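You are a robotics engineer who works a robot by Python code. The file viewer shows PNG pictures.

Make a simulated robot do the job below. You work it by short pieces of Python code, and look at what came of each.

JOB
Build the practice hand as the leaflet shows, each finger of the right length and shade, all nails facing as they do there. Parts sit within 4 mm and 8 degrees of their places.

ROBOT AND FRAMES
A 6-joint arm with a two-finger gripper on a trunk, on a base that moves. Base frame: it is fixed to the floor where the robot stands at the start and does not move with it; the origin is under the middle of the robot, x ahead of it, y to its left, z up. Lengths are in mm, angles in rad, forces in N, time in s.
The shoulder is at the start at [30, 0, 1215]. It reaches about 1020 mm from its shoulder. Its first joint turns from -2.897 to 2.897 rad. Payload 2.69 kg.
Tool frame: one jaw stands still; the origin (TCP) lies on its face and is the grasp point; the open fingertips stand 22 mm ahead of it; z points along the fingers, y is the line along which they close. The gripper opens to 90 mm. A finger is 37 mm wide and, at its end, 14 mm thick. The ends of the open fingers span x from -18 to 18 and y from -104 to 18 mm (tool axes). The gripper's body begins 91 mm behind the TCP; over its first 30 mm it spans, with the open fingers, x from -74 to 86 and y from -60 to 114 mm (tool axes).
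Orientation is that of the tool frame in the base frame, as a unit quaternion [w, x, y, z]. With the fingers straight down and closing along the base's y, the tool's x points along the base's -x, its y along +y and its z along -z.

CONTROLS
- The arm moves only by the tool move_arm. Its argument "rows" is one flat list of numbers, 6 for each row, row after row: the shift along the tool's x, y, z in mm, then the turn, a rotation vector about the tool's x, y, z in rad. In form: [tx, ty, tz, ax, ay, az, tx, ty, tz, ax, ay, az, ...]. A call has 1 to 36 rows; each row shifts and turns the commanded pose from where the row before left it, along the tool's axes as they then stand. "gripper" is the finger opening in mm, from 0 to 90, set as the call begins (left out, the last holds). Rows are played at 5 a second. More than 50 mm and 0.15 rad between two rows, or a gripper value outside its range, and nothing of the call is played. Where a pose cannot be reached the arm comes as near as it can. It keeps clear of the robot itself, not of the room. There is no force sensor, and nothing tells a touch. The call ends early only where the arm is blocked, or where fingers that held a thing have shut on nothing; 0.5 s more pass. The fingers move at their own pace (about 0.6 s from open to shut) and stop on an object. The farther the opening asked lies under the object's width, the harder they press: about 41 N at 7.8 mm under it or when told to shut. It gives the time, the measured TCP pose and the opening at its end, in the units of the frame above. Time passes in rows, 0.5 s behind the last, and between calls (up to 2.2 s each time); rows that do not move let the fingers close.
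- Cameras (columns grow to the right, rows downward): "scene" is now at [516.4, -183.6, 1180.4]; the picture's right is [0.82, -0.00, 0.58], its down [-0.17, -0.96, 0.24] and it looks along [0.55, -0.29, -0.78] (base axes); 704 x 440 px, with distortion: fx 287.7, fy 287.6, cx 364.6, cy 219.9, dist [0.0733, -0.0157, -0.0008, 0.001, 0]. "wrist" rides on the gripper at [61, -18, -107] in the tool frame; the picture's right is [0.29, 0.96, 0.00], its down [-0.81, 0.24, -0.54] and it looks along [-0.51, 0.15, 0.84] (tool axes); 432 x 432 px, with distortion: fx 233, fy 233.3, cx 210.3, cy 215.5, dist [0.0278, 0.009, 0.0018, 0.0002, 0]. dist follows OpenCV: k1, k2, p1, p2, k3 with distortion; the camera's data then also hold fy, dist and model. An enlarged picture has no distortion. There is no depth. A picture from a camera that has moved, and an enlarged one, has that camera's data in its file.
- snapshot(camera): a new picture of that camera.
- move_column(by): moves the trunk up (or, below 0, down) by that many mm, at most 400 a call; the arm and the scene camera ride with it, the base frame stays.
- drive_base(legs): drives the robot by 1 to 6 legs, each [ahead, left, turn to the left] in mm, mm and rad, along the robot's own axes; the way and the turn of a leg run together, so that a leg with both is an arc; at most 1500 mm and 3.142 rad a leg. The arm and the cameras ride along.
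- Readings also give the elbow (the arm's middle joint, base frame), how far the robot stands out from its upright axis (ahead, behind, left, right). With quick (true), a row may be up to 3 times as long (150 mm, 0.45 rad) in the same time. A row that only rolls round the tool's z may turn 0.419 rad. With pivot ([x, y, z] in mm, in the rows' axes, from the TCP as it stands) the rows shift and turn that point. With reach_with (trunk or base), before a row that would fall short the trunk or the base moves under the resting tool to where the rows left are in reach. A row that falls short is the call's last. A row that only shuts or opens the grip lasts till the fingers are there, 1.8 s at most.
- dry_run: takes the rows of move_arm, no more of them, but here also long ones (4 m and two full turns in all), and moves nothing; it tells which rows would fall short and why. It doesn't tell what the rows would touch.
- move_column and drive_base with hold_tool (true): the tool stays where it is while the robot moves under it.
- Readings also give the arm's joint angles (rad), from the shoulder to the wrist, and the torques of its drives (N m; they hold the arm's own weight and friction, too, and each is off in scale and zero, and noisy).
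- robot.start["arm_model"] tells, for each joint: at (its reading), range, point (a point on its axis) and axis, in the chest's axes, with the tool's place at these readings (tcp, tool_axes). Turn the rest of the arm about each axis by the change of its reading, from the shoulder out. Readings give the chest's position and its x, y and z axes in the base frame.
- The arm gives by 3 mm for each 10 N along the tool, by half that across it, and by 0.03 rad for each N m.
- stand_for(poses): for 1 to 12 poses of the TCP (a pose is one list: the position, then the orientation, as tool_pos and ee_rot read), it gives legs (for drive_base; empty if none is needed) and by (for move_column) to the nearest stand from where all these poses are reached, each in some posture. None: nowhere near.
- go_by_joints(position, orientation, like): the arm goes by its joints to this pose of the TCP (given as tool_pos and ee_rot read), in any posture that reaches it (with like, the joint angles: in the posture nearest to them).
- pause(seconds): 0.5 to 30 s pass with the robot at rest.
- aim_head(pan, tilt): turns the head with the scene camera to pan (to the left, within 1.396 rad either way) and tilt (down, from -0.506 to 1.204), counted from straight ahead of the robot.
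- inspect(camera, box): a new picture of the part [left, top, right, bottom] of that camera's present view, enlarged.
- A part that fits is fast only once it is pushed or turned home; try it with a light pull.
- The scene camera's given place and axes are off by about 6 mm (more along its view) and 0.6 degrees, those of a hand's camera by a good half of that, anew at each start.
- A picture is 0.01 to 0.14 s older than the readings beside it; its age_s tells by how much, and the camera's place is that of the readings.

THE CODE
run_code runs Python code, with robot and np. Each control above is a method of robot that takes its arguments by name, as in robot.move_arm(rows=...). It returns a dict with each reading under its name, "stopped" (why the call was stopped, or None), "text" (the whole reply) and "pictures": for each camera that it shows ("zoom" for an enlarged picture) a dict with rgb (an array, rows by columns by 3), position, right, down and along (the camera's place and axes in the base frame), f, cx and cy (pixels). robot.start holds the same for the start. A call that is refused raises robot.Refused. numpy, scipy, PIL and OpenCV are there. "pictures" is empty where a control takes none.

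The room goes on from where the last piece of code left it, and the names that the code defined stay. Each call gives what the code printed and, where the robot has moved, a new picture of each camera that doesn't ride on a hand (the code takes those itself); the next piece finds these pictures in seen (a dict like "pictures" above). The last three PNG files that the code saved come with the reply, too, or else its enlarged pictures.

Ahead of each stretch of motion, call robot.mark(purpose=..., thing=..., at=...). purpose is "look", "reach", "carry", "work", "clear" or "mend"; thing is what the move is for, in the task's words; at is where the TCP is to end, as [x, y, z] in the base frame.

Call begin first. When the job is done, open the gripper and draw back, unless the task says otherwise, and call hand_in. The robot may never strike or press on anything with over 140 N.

Request:
begin()

```text
The code runs in /workdir/runs/start0.
time: 0.0
tool_pos: [459.9, -269.0, 1098.5]
ee_rot: [-0.001, 0.0, 1.0, 0.001]
width: 90.0
joint angles: [0.562, 0.426, 0.0, 1.904, 0.0, 0.81, -0.562]
joint torques: [1.35, -21.77, 1.19, -9.45, 0.05, 0.11, -0.23]
elbow: [202.5, -105.9, 1569.1]
trunk travel left (down, up): [-284.0, 256.0]
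robot x, y, heading: [1.5, 3.4, -0.003]
stands out: [545.0, 270.0, 270.0, 376.0]
chest position: [3.7, -1.7, 1214.2]
chest axes: [[1.0, 0.0, -0.0025], [0.0, 1.0, 0.0013], [0.0025, -0.0013, 1.0]]
head pan, tilt: [-0.618, 0.298]
at 0 s; pictures: scene
```

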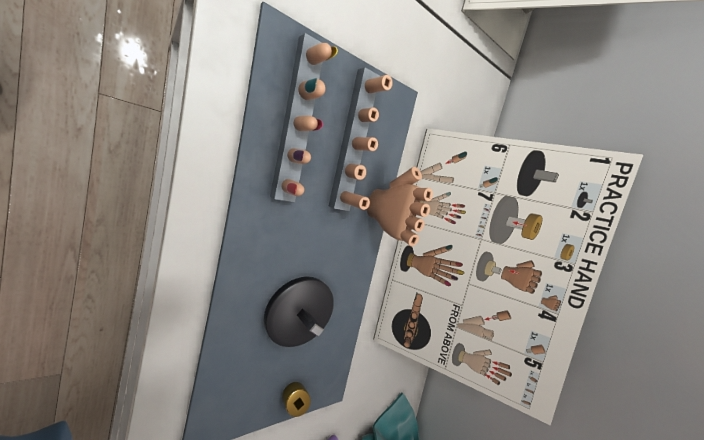

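```python
from PIL import Image
import cv2, json
print(robot.start.keys())
print(robot.start['arm_model'])
p=robot.start['pictures']['scene']
print({k:v for k,v in p.items() if k!='rgb'})
def save(pic,name,rot=False):
    im=Image.fromarray(pic['rgb'] if isinstance(pic,dict) else pic)
    if rot: im=im.rotate(90,expand=True)
    im.save(name)
r=robot.inspect(camera='scene',box=[370,120,660,430])
z=r['pictures']['zoom']
print({k:v for k,v in z.items() if k!='rgb'}, z['rgb'].shape)
save(z,'a.png',True)
```

```text
dict_keys(['stopped', 'text', 'time', 'tool_pos', 'ee_rot', 'width', 'joint angles', 'joint torques', 'elbow', 'trunk travel left (down, up)', 'robot x, y, heading', 'stands out', 'chest position', 'chest axes', 'head pan, tilt', 'pictures', 'arm_model'])
{'at': [0.5613, 0.42534, 0.0, 1.90433, 0.00052, 0.81053, -0.56165], 'range': [[-2.86234, 2.86234], [-1.46608, 2.05949], [0.0, 0.0], [0.03491, 2.56563], [-2.86234, 2.86234], [-2.00713, 2.00713], [-3.00197, 3.00197]], 'point': [[27.4, 1.4, -172.4], [27.0, 1.6, 0.7], [69.2, -24.9, 111.7], [198.2, -106.2, 354.5], [295.0, -167.0, 301.0], [451.8, -265.6, 126.4], [452.1, -265.7, 56.4]], 'axis': [[0.0025, -0.0013, -1.0], [0.5323, 0.8465, 0.0002], [0.0, 0.0, 0.0], [0.5323, 0.8465, 0.0002], [0.616, -0.3872, -0.686], [0.5327, 0.8463, 0.0006], [0.004, -0.0018, -1.0]], 'slides': [False, False, False, False, False, False, False], 'tcp': [452.8, -266.0, -111.6], 'tool_axes': [[-1.0, 0.0, -0.004], [0.0, 1.0, -0.0018], [0.004, -0.0018, -1.0]]}
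{'position': array([ 516.4, -183.6, 1180.4]), 'right': array([ 8.158e-01, -6.000e-04,  5.784e-01]), 'down': array([-0.1698, -0.9562,  0.2385]), 'along': array([ 0.5529, -0.2928, -0.7801]), 'f': 287.7, 'cx': 364.6, 'cy': 219.9, 'fy': 287.6, 'dist': array([ 0.0733, -0.0157, -0.0008,  0.001 ,  0.    ]), 'model': 'radial', 'age_s': 0.018}
{'position': array([ 516.4, -183.6, 1180.4]), 'right': array([ 8.158e-01, -6.000e-04,  5.784e-01]), 'down': array([-0.1698, -0.9562,  0.2385]), 'along': array([ 0.5529, -0.2928, -0.7801]), 'f': 419.4, 'cx': 204.9, 'cy': 144.3, 'age_s': 0.018} (442, 704, 3)
at 0 s; pictures: a.png
```

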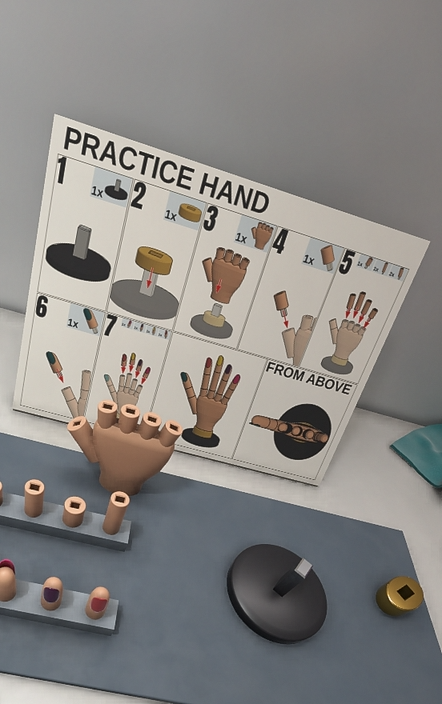

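```python
def zoom(cx,cy,w,name=None,cam='scene',rot=True,up=1):
    h=w*440/704 if cam=='scene' else w
    r=robot.inspect(camera=cam,box=[cx-w/2,cy-h/2,cx+w/2,cy+h/2])
    z=r['pictures']['zoom']
    if name:
        im=Image.fromarray(z['rgb'])
        if up!=1: im=im.resize((int(im.width*up),int(im.height*up)),Image.LANCZOS)
        if rot and cam=='scene': im=im.rotate(90,expand=True)
        im.save(name)
    return z
z1=zoom(495,375,117,'a.png',up=1.5)
z2=zoom(460,210,117,'b.png',up=1.5)
z3=zoom(435,265,117,'c.png',up=1.5)
```

```text
at 0 s; pictures: a.png, b.png, c.png
```

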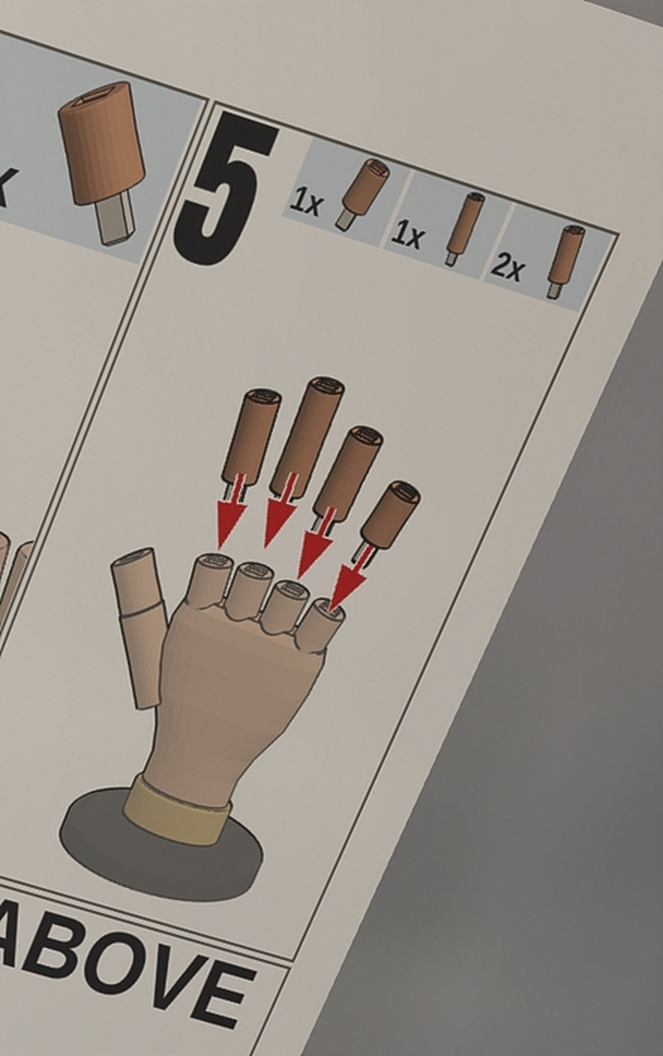

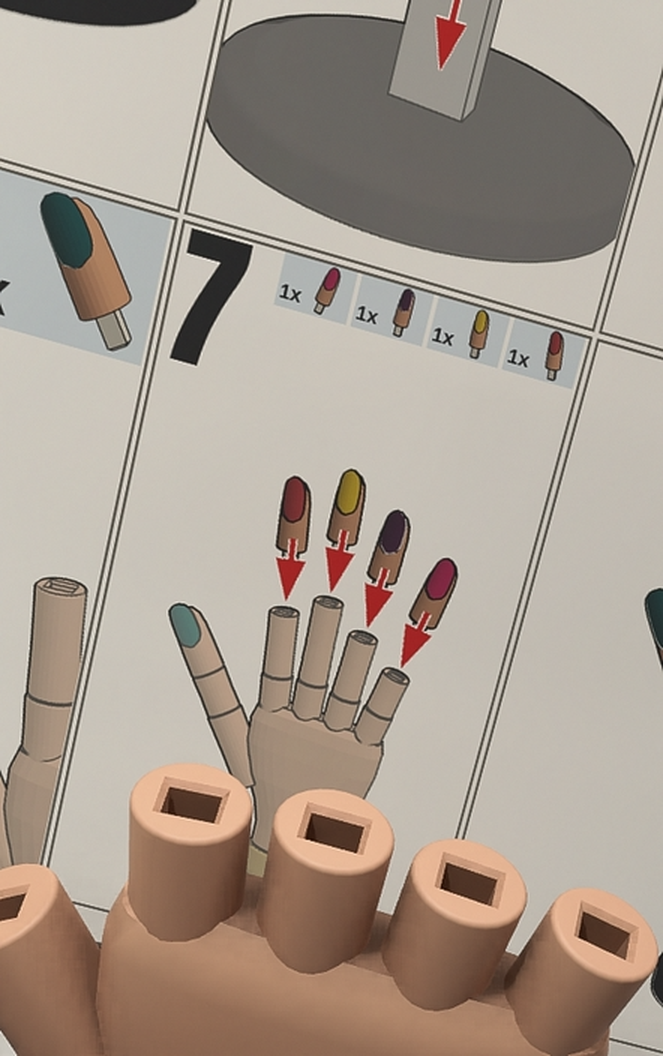

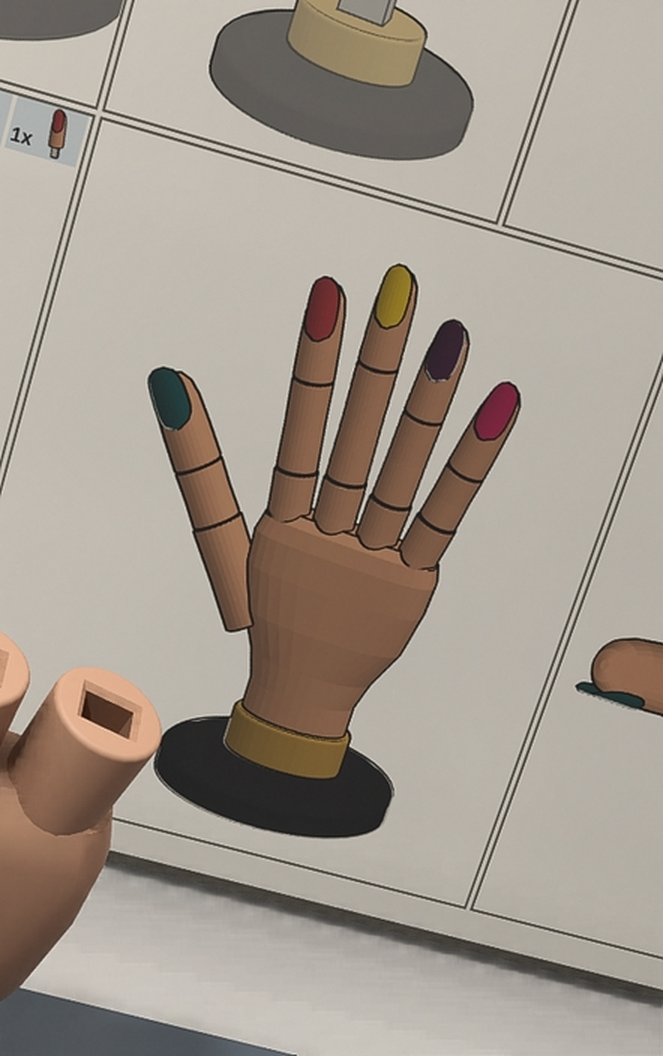

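```python
z1=zoom(420,325,117,'a.png',up=1.5)
z2=zoom(520,265,150,'b.png',up=1.5)
z3=zoom(500,320,117,'c.png',up=1.5)
```

```text
at 0 s; pictures: a.png, b.png, c.png
```

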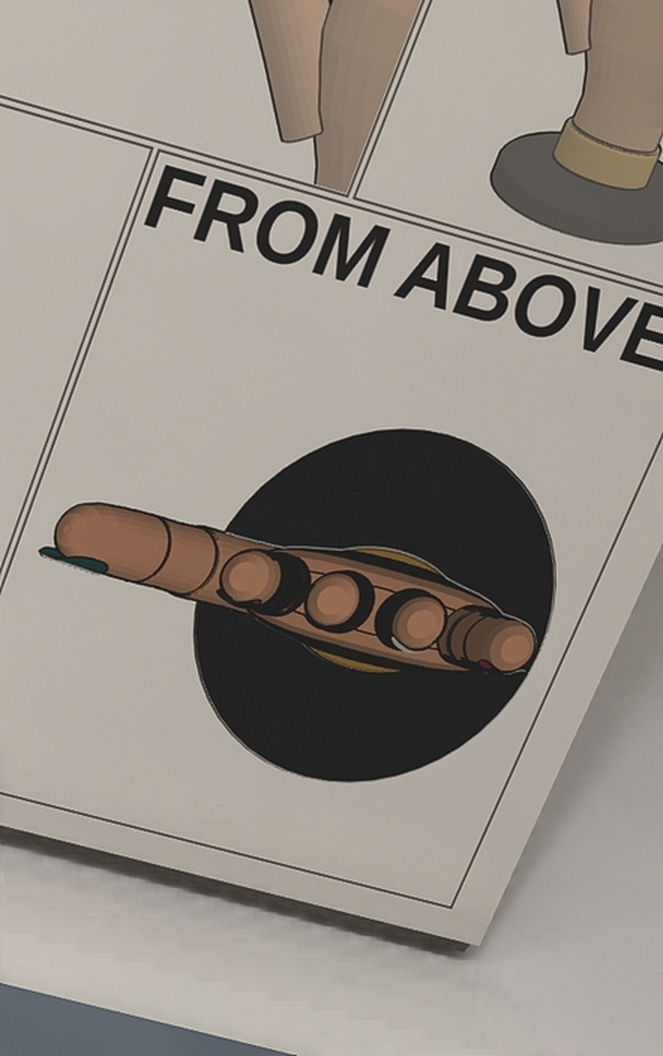

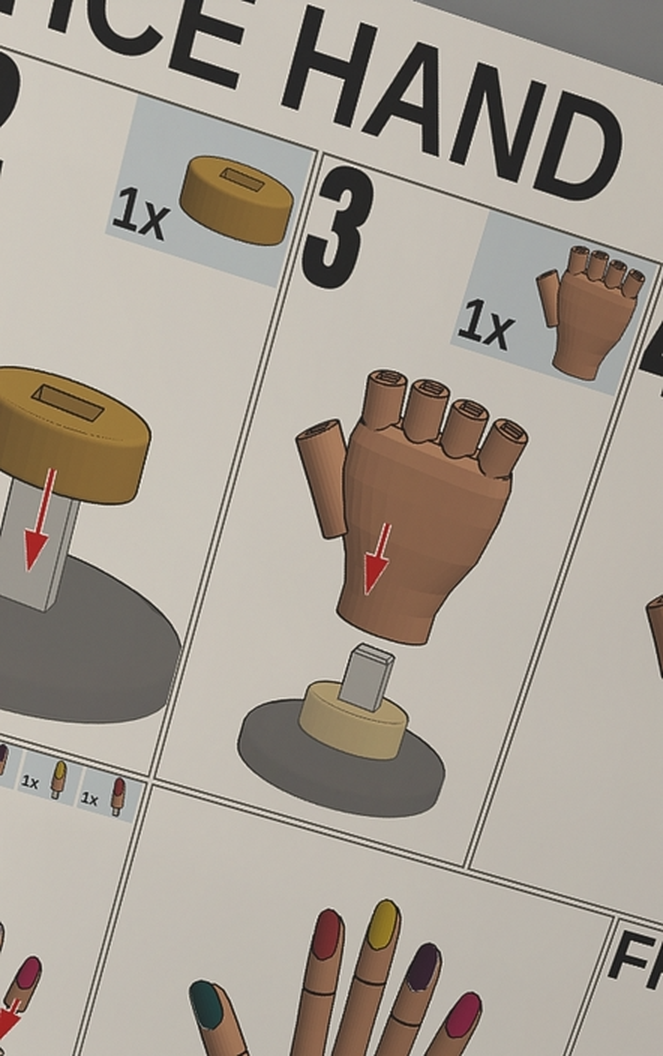

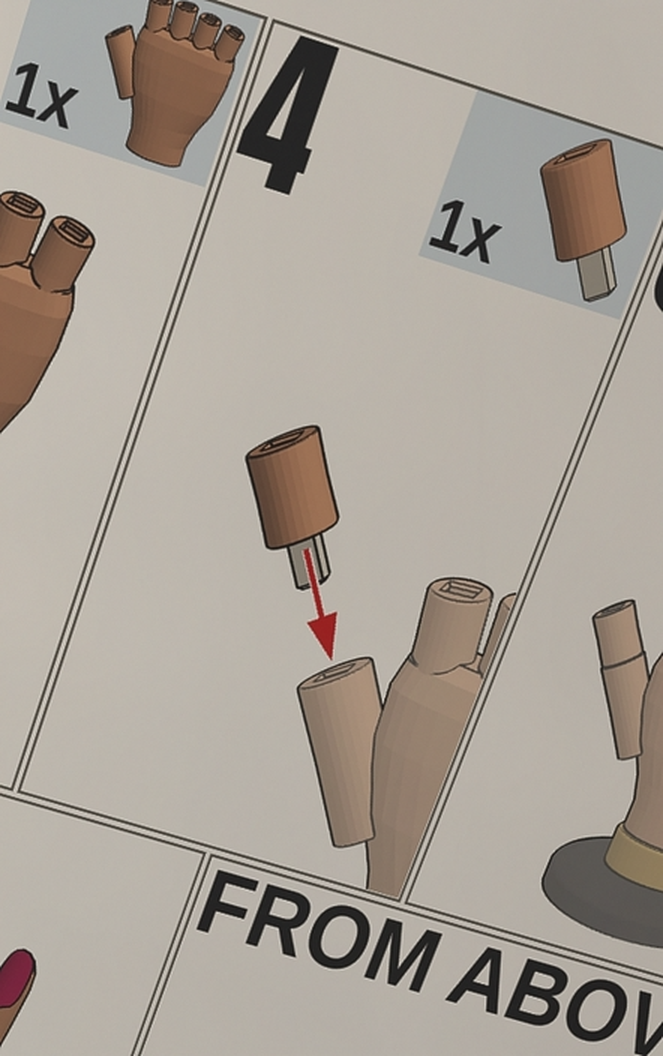

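```python
z1=zoom(335,80,150,'a.png',up=1.5)
z2=zoom(325,165,150,'b.png',up=1.5)
z3=zoom(395,205,150,'c.png',up=1.5)
```

```text
at 0 s; pictures: a.png, b.png, c.png
```

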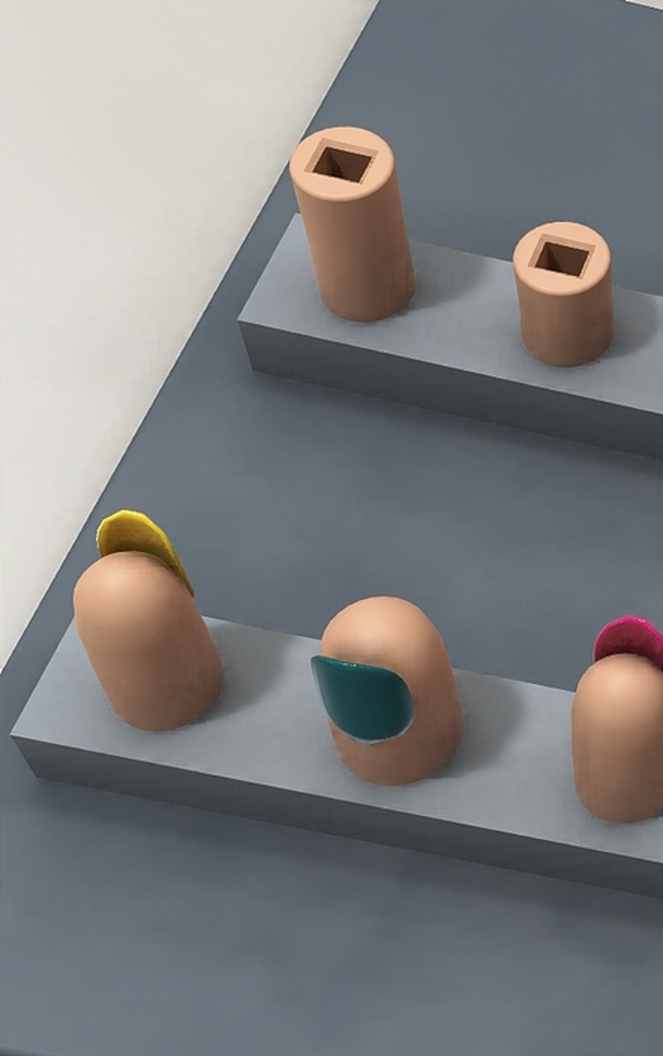

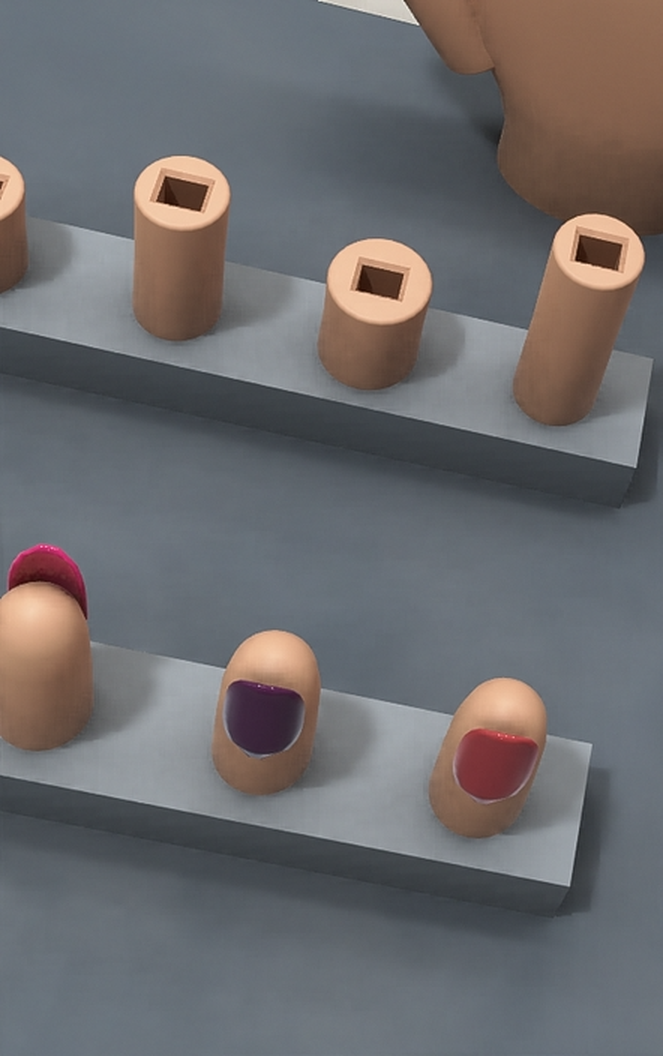

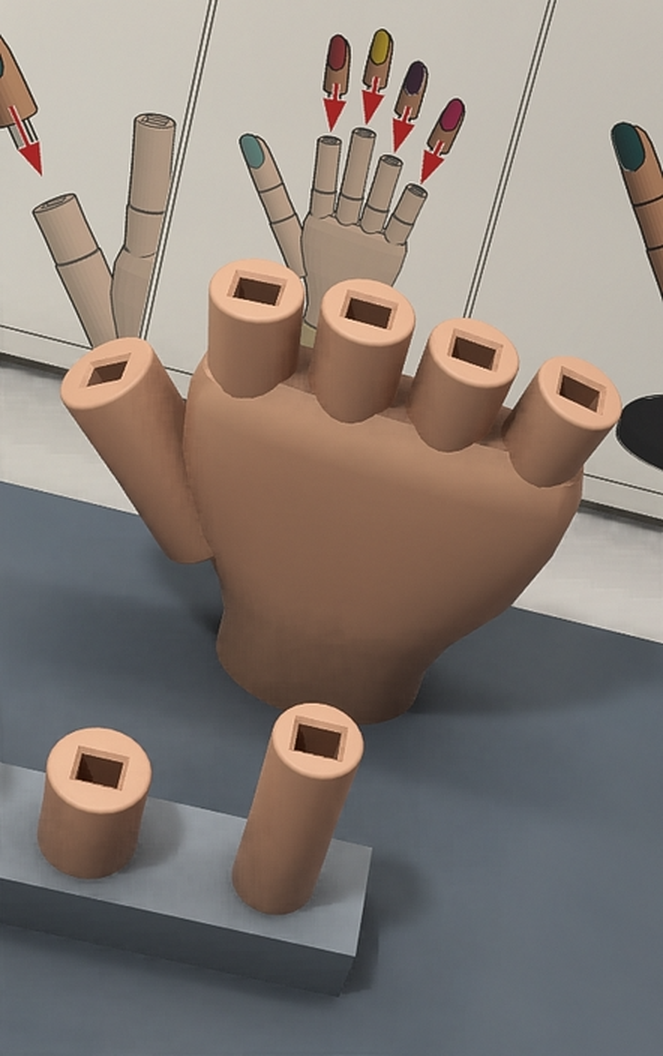

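```python
z1=zoom(300,312,130,'a.png',up=1.5)
z2=zoom(297,398,117,'b.png',up=1.5)
w=robot.snapshot(camera='wrist')
print(w['text'])
pw=w['pictures']['wrist']
print({k:v for k,v in pw.items() if k!='rgb'})
Image.fromarray(pw['rgb']).resize((864,864),Image.LANCZOS).save('c.png')
```

```text
taken
{'position': array([ 396.4, -286.9, 1205.2]), 'right': array([-0.2877,  0.9577,  0.001 ]), 'down': array([0.8102, 0.2428, 0.5336]), 'along': array([ 0.5107,  0.1544, -0.8457]), 'f': 233.0, 'cx': 210.3, 'cy': 215.5, 'fy': 233.3, 'dist': array([0.0278, 0.009 , 0.0018, 0.0002, 0.    ]), 'model': 'radial', 'age_s': 0.016}
at 0 s; pictures: a.png, b.png, c.png
```

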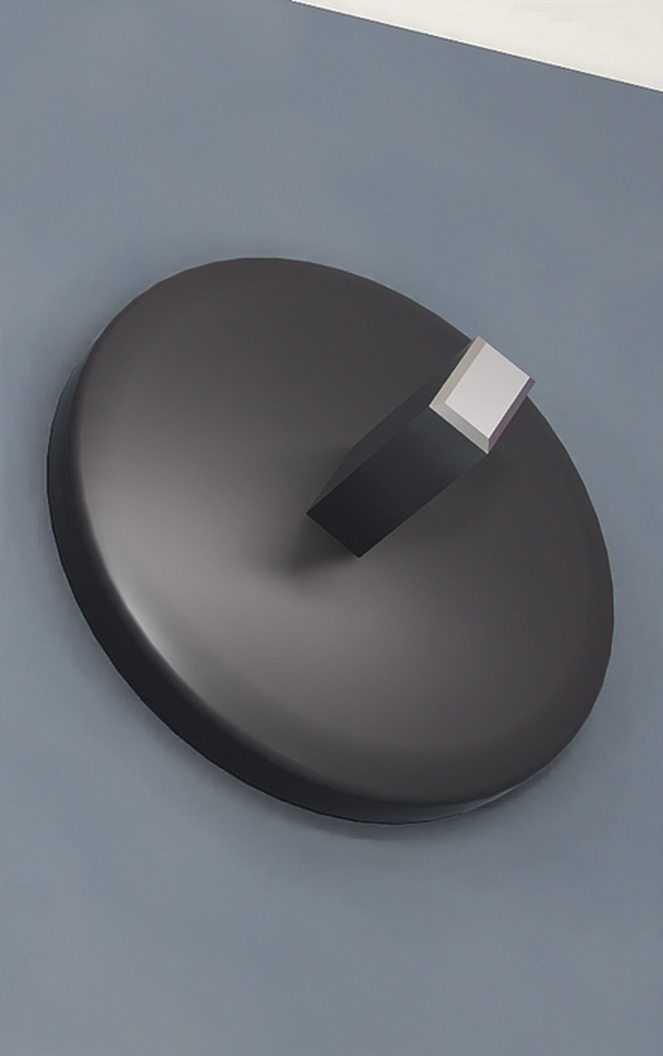

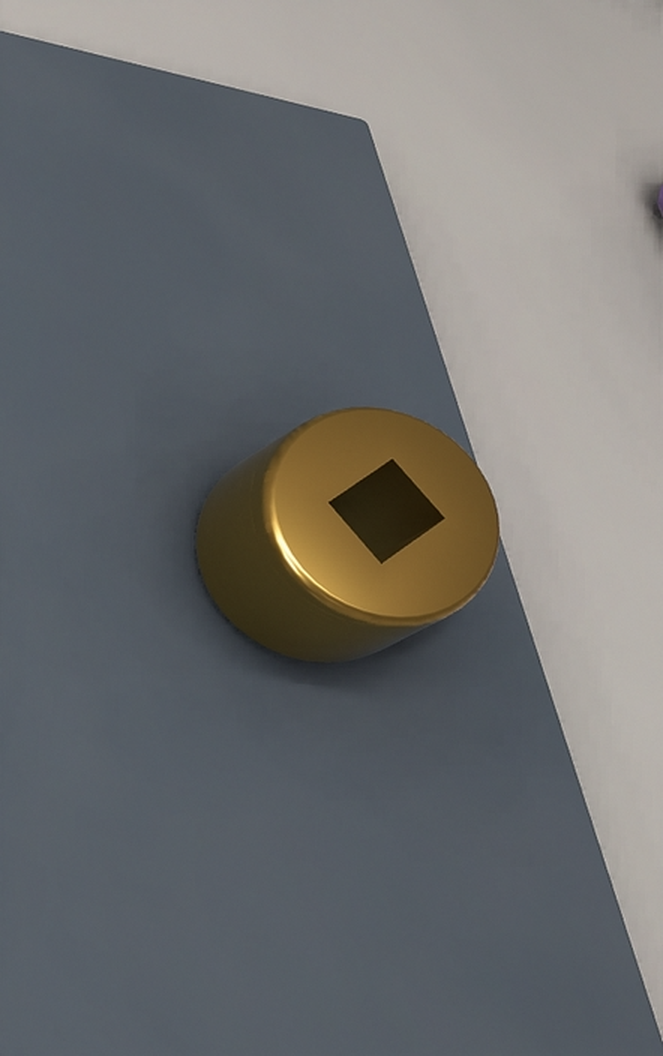

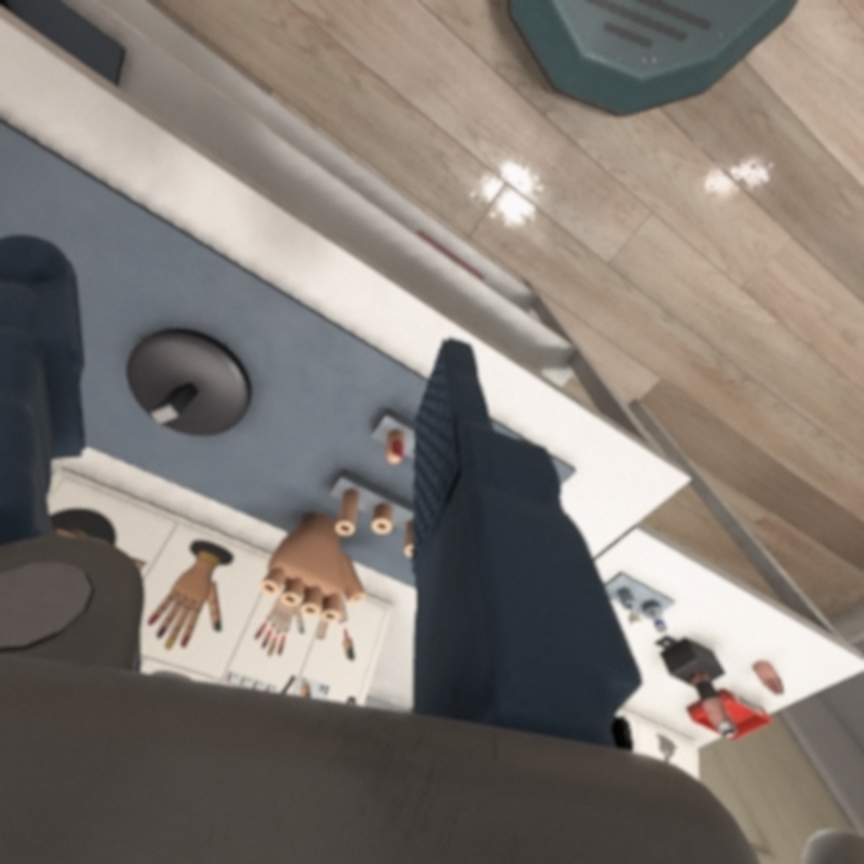

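```python
W1=zoom(94,192,72,'a.png',cam='wrist',up=2)
W2=zoom(162,280,72,'b.png',cam='wrist',up=2)
W3=zoom(185,235,72,'c.png',cam='wrist',up=2)
for z in (W1,W2,W3): print({k:v for k,v in z.items() if k!='rgb'}, z['rgb'].shape)
```

```text
{'position': array([ 396.4, -286.9, 1205.2]), 'right': array([-0.2877,  0.9577,  0.001 ]), 'down': array([0.8102, 0.2428, 0.5336]), 'along': array([ 0.5107,  0.1544, -0.8457]), 'f': 1404.6, 'cx': 910.4, 'cy': 357.1, 'age_s': 0.016} (432, 432, 3)
{'position': array([ 396.4, -286.9, 1205.2]), 'right': array([-0.2877,  0.9577,  0.001 ]), 'down': array([0.8102, 0.2428, 0.5336]), 'along': array([ 0.5107,  0.1544, -0.8457]), 'f': 1404.6, 'cx': 505.7, 'cy': -169.6, 'age_s': 0.016} (432, 432, 3)
{'position': array([ 396.4, -286.9, 1205.2]), 'right': array([-0.2877,  0.9577,  0.001 ]), 'down': array([0.8102, 0.2428, 0.5336]), 'along': array([ 0.5107,  0.1544, -0.8457]), 'f': 1398.4, 'cx': 367.5, 'cy': 99.4, 'age_s': 0.016} (432, 432, 3)
at 0 s; pictures: a.png, b.png, c.png
```

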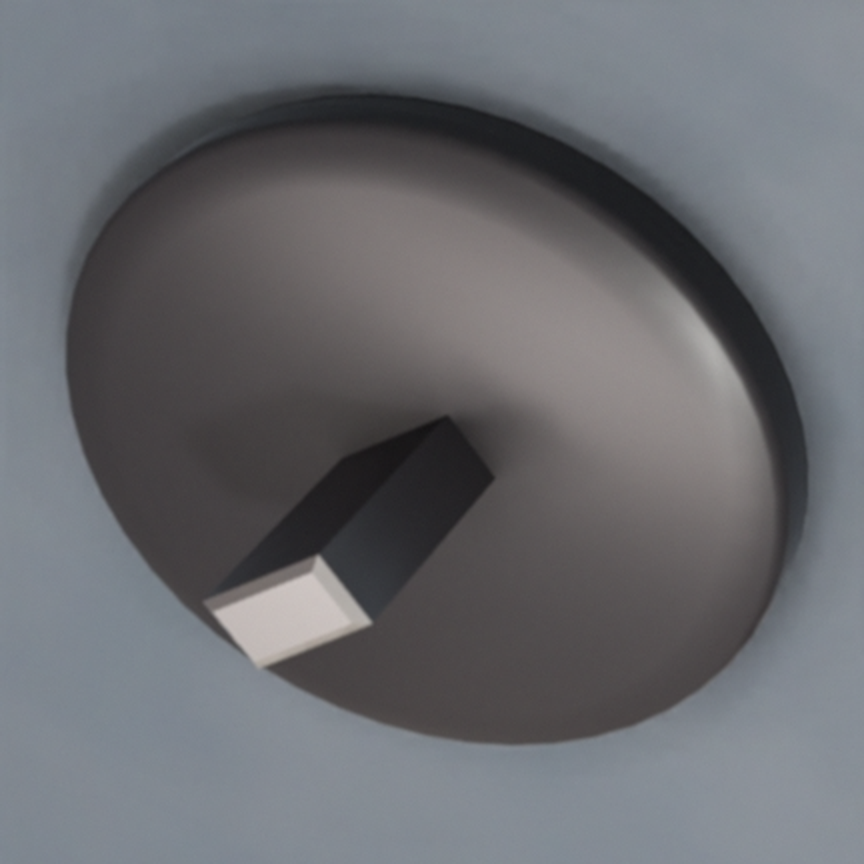

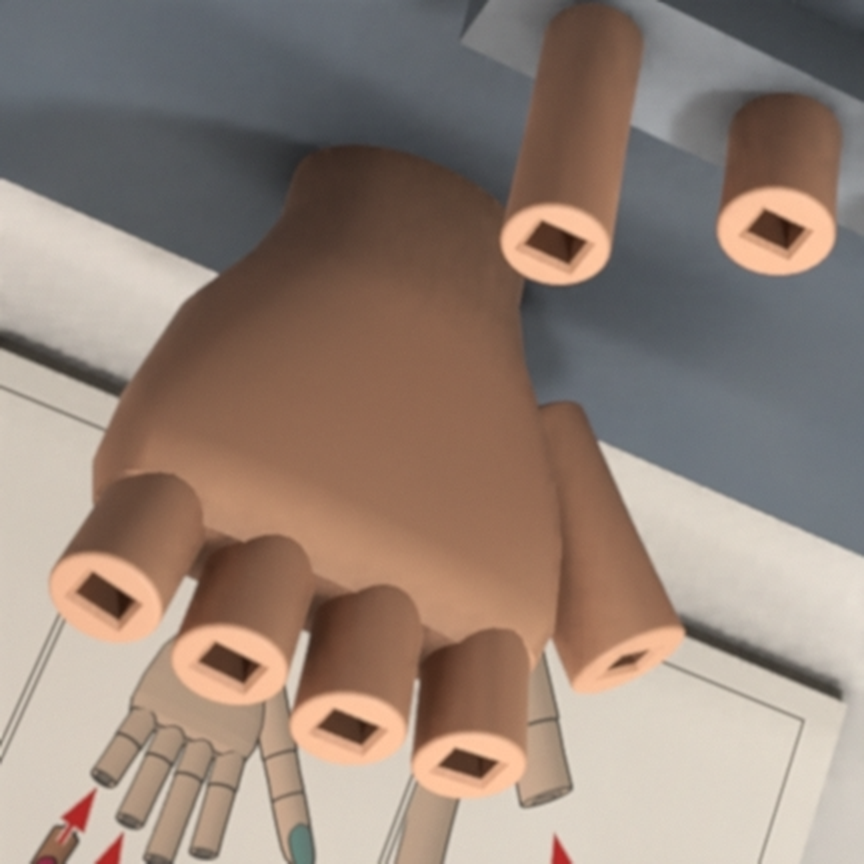

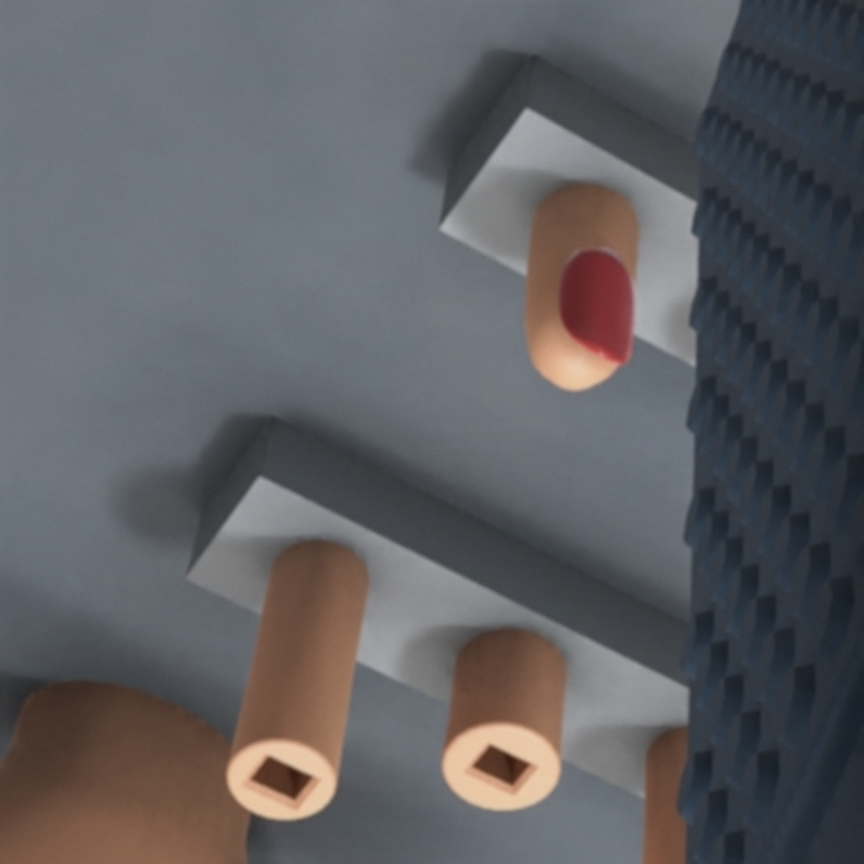

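```python
from scipy.spatial.transform import Rotation as Rot
from scipy.optimize import least_squares
np.set_printoptions(precision=2,suppress=True,linewidth=160)
def orth(R):
    U,S,Vt=np.linalg.svd(R); return U@Vt
class V:
    def __init__(s,z,up=1,rot=False,cam='scene'):
        s.cam=cam
        im=Image.fromarray(z['rgb'])
        if up!=1: im=im.resize((int(round(im.width*up)),int(round(im.height*up))),Image.LANCZOS)
        s.p=np.array(z['position'],float); R=orth(np.array([z['right'],z['down'],z['along']]).T)
        s.f=z['f']*up; s.cx=(z['cx']+.5)*up-.5; s.cy=(z['cy']+.5)*up-.5
        s.R0=R.copy(); s.Q=np.eye(3)
        if rot:
            Wd=im.width
            im=im.rotate(90,expand=True)
            s.cx,s.cy=s.cy,Wd-1-s.cx
            s.Q=np.array([[0,-1,0],[1,0,0],[0,0,1.]])
        s.R=R@s.Q; s.im=np.array(im); s.p0=s.p.copy()
    def ray(s,u,v):
        d=s.R@np.array([(u-s.cx)/s.f,(v-s.cy)/s.f,1]); return d/np.linalg.norm(d)
    def proj(s,P):
        q=(np.asarray(P,float)-s.p)@s.R
        return np.stack([s.f*q[...,0]/q[...,2]+s.cx,s.f*q[...,1]/q[...,2]+s.cy],-1)
    def onz(s,u,v,z):
        d=s.ray(u,v); return s.p+d*(z-s.p[2])/d[2]
    def save(s,n): Image.fromarray(s.im).save(n)
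def tri(obs):
    A=np.zeros((3,3));b=np.zeros(3)
    for v,(x,y) in obs:
        d=v.ray(x,y);M=np.eye(3)-np.outer(d,d);A+=M;b+=M@v.p
    P=np.linalg.solve(A,b)
    e=[np.linalg.norm(np.cross(P-v.p,v.ray(*uv))) for v,uv in obs]
    return P,np.array(e)
S_post=V(zoom(300,312,130),1.5,True); S_col=V(zoom(297,398,117),1.5,True)
S_r1=V(zoom(335,80,150),1.5,True); S_r2=V(zoom(325,165,150),1.5,True); S_palm=V(zoom(395,205,150),1.5,True)
Wa,Wb,Wc=[V(z,2,False,'wrist') for z in (W1,W2,W3)]
pairs={
'post_b1':[(S_post,(306,514)),(Wa,(495,477))],
'post_b2':[(S_post,(359,557)),(Wa,(447,415))],
'post_t1':[(S_post,(429,406)),(Wa,(372,624))],
'post_t2':[(S_post,(487,453)),(Wa,(319,554))],
'post_t3':[(S_post,(535,381)),(Wa,(204,601))],
'idx':[(S_palm,(257,289)),(Wb,(468,765))],
'mid':[(S_palm,(368,311)),(Wb,(348,728))],
'ring':[(S_palm,(475,352)),(Wb,(229,664))],
'lit':[(S_palm,(580,392)),(Wb,(107,597))],
'thumb':[(S_palm,(107,373)),(Wb,(628,659))],
'm5':[(S_r2,(598,251)),(Wc,(281,780))],
'm4':[(S_r2,(379,281)),(Wc,(502,766))],
'rackM_a':[(S_r2,(653,358)),(Wc,(188,578))],
'rackM_b':[(S_r2,(636,467)),(Wc,(260,476))],
'rackM_c':[(S_r2,(620,507)),(Wc,(273,417))],
'rackT_a':[(S_r2,(592,744)),(Wc,(440,229))],
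'rackT_b':[(S_r2,(570,886)),(Wc,(527,107))],
'rackT_c':[(S_r2,(555,916)),(Wc,(534,55))],
}
for k,o in pairs.items(): print(k,*tri(o))
```

```text
post_b1 [ 649.2  -426.95  825.65] [6.49 6.49]
post_b2 [ 640.59 -434.48  825.49] [6.53 6.53]
post_t1 [ 649.43 -426.5   869.14] [6.11 6.11]
post_t2 [ 640.82 -434.32  868.22] [6.34 6.34]
post_t3 [ 653.15 -449.48  868.17] [6.2 6.2]
idx [ 793.54 -260.    924.92] [4.69 4.69]
mid [ 787.52 -279.78  926.71] [4.72 4.72]
ring [ 780.84 -299.86  924.33] [4.75 4.75]
lit [ 774.49 -320.15  921.55] [4.87 4.87]
thumb [ 801.39 -236.38  893.64] [5. 5.]
m5 [ 719.45 -268.02  884.97] [5.65 5.65]
m4 [ 729.28 -231.83  861.17] [5.93 5.93]
rackM_a [ 727.1  -290.15  835.38] [6.27 6.27]
rackM_b [ 702.48 -282.89  834.35] [6.33 6.33]
rackM_c [ 702.63 -283.08  817.59] [6.38 6.38]
rackT_a [ 646.38 -265.95  833.2 ] [6.76 6.76]
rackT_b [ 621.29 -258.53  832.13] [7.03 7.03]
rackT_c [ 621.1  -258.62  816.16] [7.21 7.21]
at 0 s; pictures: 020_zoom.png, 021_zoom.png, 022_zoom.png
```

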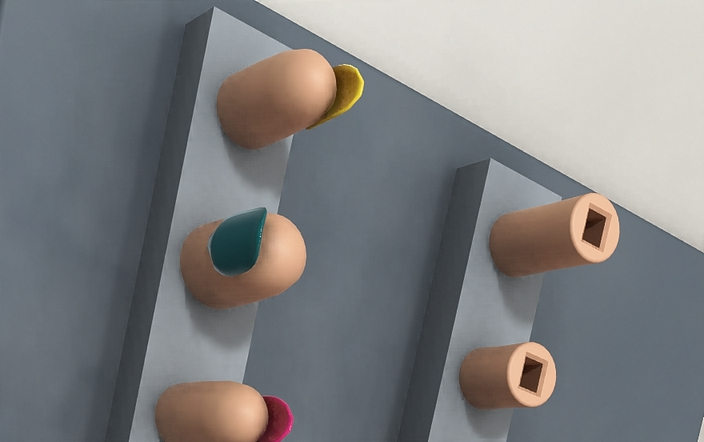

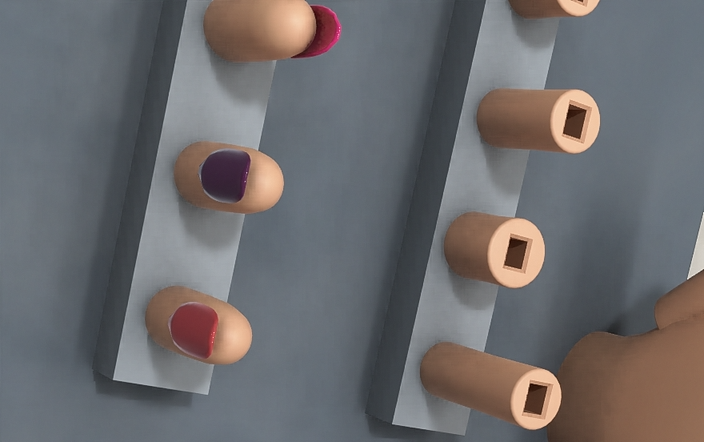

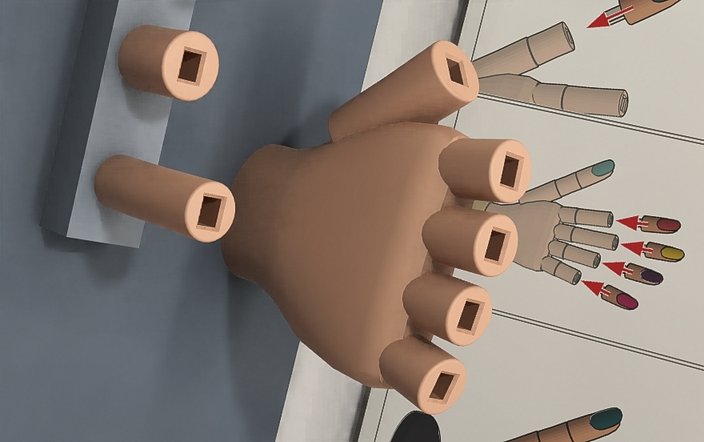

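```python
def undist(pic,cam,up=1,rot=False):
    K=np.array([[pic['f'],0,pic['cx']],[0,pic['fy'],pic['cy']],[0,0,1]])
    K2=K.copy();K2[1,1]=pic['f']
    z=dict(pic); z['rgb']=cv2.undistort(pic['rgb'],K,np.array(pic['dist']),None,K2)
    return V(z,up,rot,cam)
def rawray(pic,u,v):
    K=np.array([[pic['f'],0,pic['cx']],[0,pic['fy'],pic['cy']],[0,0,1]])
    x=cv2.undistortPoints(np.array([[[u,v]]],float),K,np.array(pic['dist']))[0,0]
    return pic['right']*x[0]+pic['down']*x[1]+pic['along']
def rawz(pic,u,v,z):
    d=rawray(pic,u,v); return pic['position']+d*(z-pic['position'][2])/d[2]
p0=robot.start['pictures']['scene']
for n,uv in dict(edge1=(196,2),edge2=(127,438),mat1=(262,3),mat2=(417,92),mat3=(343,401),mat4=(187,438),leafL=(427,129),leafR=(374,340),wall1=(513,78),wall2=(420,400),cloth=(375,425),purple=(332,438)).items():
    print(n,rawz(p0,*uv,815))
print('collar',S_col.onz(386,511,833),S_col.onz(270,500,833),S_col.onz(500,520,833))
print([S_col.onz(*uv,833) for uv in [(329,503),(392,459),(444,518),(382,563)]])
def Rdown(yaw_y):  # heading of tool y (deg), fingers down
    a=np.radians(yaw_y); y=np.array([np.cos(a),np.sin(a),0]); z=np.array([0,0,-1.]); return np.array([np.cross(y,z),y,z]).T
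def quat(R):
    q=Rot.from_matrix(R).as_quat(); return [float(q[3]),float(q[0]),float(q[1]),float(q[2])]
def fromq(q): return Rot.from_quat([q[1],q[2],q[3],q[0]]).as_matrix()
poses=[[785,-288,915]+quat(Rdown(165)),[785,-288,1000]+quat(Rdown(165)),[759,-123,870]+quat(Rdown(165)),[620,-570,840]+quat(Rdown(165)),[648,-438,1080]+quat(Rdown(220))]
print(robot.stand_for(poses=poses)['text'])
R0=fromq(robot.start['ee_rot']);P0=np.array(robot.start['tool_pos'])
for tgt in ([516,-184,1098],[516,-184,1000],[600,-215,1000],[450,-160,1100]):
    d=R0.T@(np.array(tgt)-P0)
    print(tgt,robot.dry_run(rows=list(d)+[0,0,0])['text'])
Wg=V(zoom(216,260,300,cam='wrist'),2,False,'wrist');Wg.save('a.png')
Wg=V(zoom(60,220,220,cam='wrist'),2,False,'wrist');Wg.save('b.png')
Wg=V(zoom(235,220,130,cam='wrist'),2,False,'wrist');Wg.save('c.png')
```

```text
edge1 [579.27 -69.9  815.  ]
edge2 [ 445.65 -520.33  815.  ]
mat1 [642.04 -56.76 815.  ]
mat2 [ 878.16 -125.01  815.  ]
mat3 [ 726.34 -659.58  815.  ]
mat4 [ 496.98 -562.75  815.  ]
leafL [ 906.9  -180.67  815.  ]
leafR [ 796.91 -562.6   815.  ]
wall1 [1144.63  -85.1   815.  ]
wall2 [ 934.34 -792.11  815.  ]
cloth [ 801.11 -770.05  815.  ]
purple [ 701.34 -726.84  815.  ]
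collar [ 637.37 -588.77  833.  ] [ 640.98 -565.74  833.  ] [ 634.07 -612.11  833.  ]
[array([ 639.61, -577.68,  833.  ]), array([ 646.49, -596.18,  833.  ]), array([ 635.28, -600.29,  833.  ]), array([ 628.5 , -582.01,  833.  ])]
legs: [[150.0, -150.0, 0.0]]
by: 0.0
[516, -184, 1098] every row is in reach
[516, -184, 1000] every row is in reach
[600, -215, 1000] every row is in reach
[450, -160, 1100] every row is in reach
Traceback (most recent call last):
  File "code8", line 30, in <module>
    Wg=V(zoom(60,220,220,cam='wrist'),2,False,'wrist');Wg.save('b.png')
         ~~~~^^^^^^^^^^^^^^^^^^^^^^^^
  File "code2", line 4, in zoom
    r=robot.inspect(camera=cam,box=[cx-w/2,cy-h/2,cx+w/2,cy+h/2])
Refused: -50.0 is not a number from 0 to 432
at 0 s; pictures: scene, a.png
```

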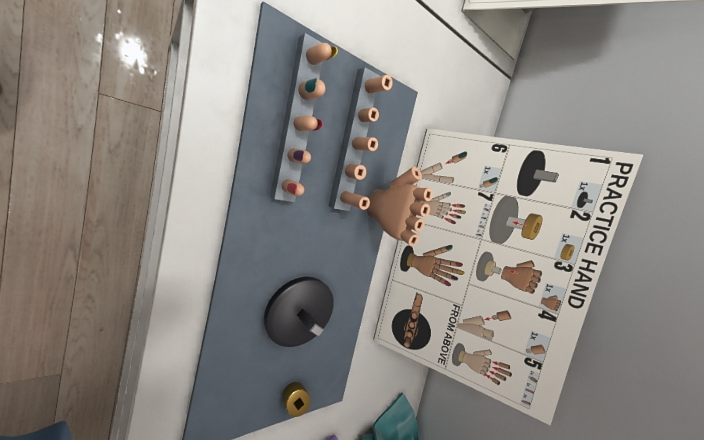

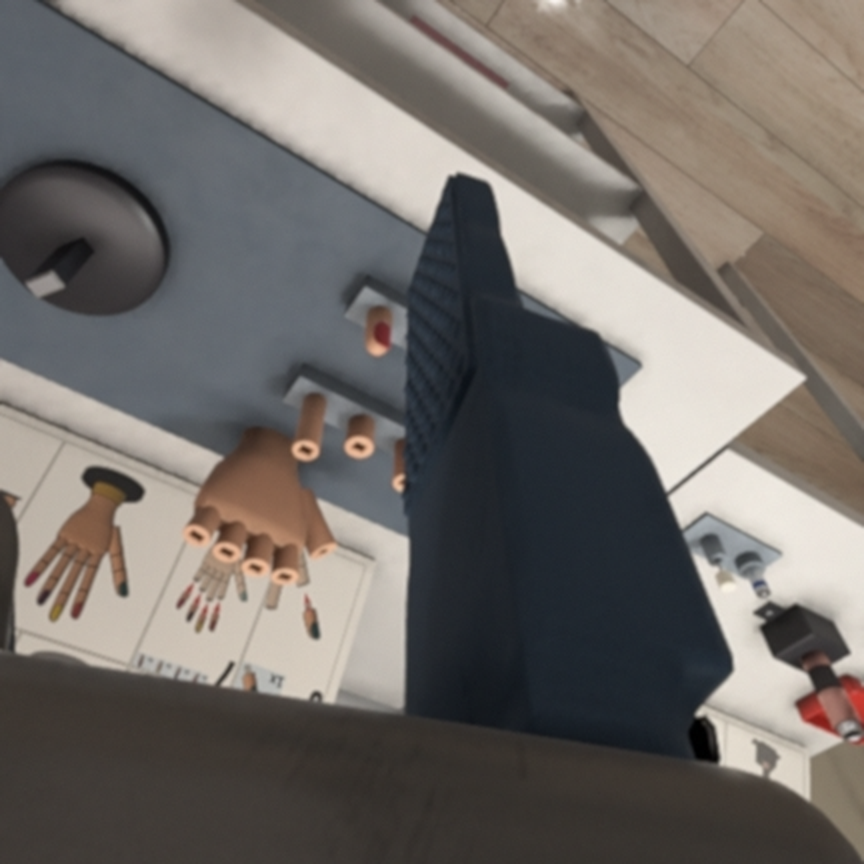

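```python
def zoom(cx,cy,w,name=None,cam='scene',rot=True,up=1):
    Wd,Ht=(704,440) if cam=='scene' else (432,432)
    h=w*Ht/Wd
    cx=min(max(cx,w/2),Wd-w/2); cy=min(max(cy,h/2),Ht-h/2)
    r=robot.inspect(camera=cam,box=[float(max(0,cx-w/2)),float(max(0,cy-h/2)),float(min(Wd,cx+w/2)),float(min(Ht,cy+h/2))])
    z=r['pictures']['zoom']
    if name: V(z,up,rot and cam=='scene',cam).save(name)
    return z
def mosaic(cam,box,F=None,w=None):
    Wd,Ht=(704,440) if cam=='scene' else (432,432)
    if w is None: w=Wd/6
    h=w*Ht/Wd
    nx=max(1,int(np.ceil((box[2]-box[0]-w)/(w*0.85)))+1); ny=max(1,int(np.ceil((box[3]-box[1]-h)/(h*0.85)))+1)
    xs=np.linspace(box[0]+w/2,box[2]-w/2,nx) if nx>1 else [(box[0]+box[2])/2]
    ys=np.linspace(box[1]+h/2,box[3]-h/2,ny) if ny>1 else [(box[1]+box[3])/2]
    zs=[zoom(x,y,w,cam=cam) for y in ys for x in xs]
    if F is None: F=(287.7 if cam=='scene' else 233.)*Wd/w
    lo=np.array([[(0-z['cx'])/z['f'],(0-z['cy'])/z['f']] for z in zs]).min(0)
    hi=np.array([[(z['rgb'].shape[1]-1-z['cx'])/z['f'],(z['rgb'].shape[0]-1-z['cy'])/z['f']] for z in zs]).max(0)
    Wm,Hm=((hi-lo)*F).astype(int)+1; cx,cy=-lo*F
    acc=np.zeros((Hm,Wm,3),np.float32);wt=np.zeros((Hm,Wm),np.float32)
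    for z in zs:
        s=F/z['f'];M=np.array([[s,0,cx-s*z['cx']],[0,s,cy-s*z['cy']]])
        hh,ww=z['rgb'].shape[:2]
        m=np.outer(np.minimum(np.arange(hh),np.arange(hh)[::-1]).clip(0,40),np.minimum(np.arange(ww),np.arange(ww)[::-1]).clip(0,40)).astype(np.float32)
        a=cv2.warpAffine(z['rgb'].astype(np.float32),M,(Wm,Hm),flags=cv2.INTER_CUBIC,borderMode=cv2.BORDER_REPLICATE)
        m=cv2.warpAffine(m,M,(Wm,Hm))
        acc+=a*m[...,None];wt+=m
    out=dict(zs[0]);out.update(rgb=(acc/np.maximum(wt,1e-6)[...,None]).clip(0,255).astype(np.uint8),f=F,cx=cx,cy=cy)
    return out
import time
t=time.time()
S0=V(mosaic('scene',[250,20,480,430]),1,True,'scene')
W0=V(mosaic('wrist',[0,100,330,345]),1,False,'wrist')
print(time.time()-t, S0.im.shape, W0.im.shape)
S0.save('a.png');W0.save('b.png')
zoom(100,380,200,'c.png')
```

```text
26.010549545288086 (1370, 2405, 3) (1460, 1952, 3)
at 0 s; pictures: b.png, c.png
```

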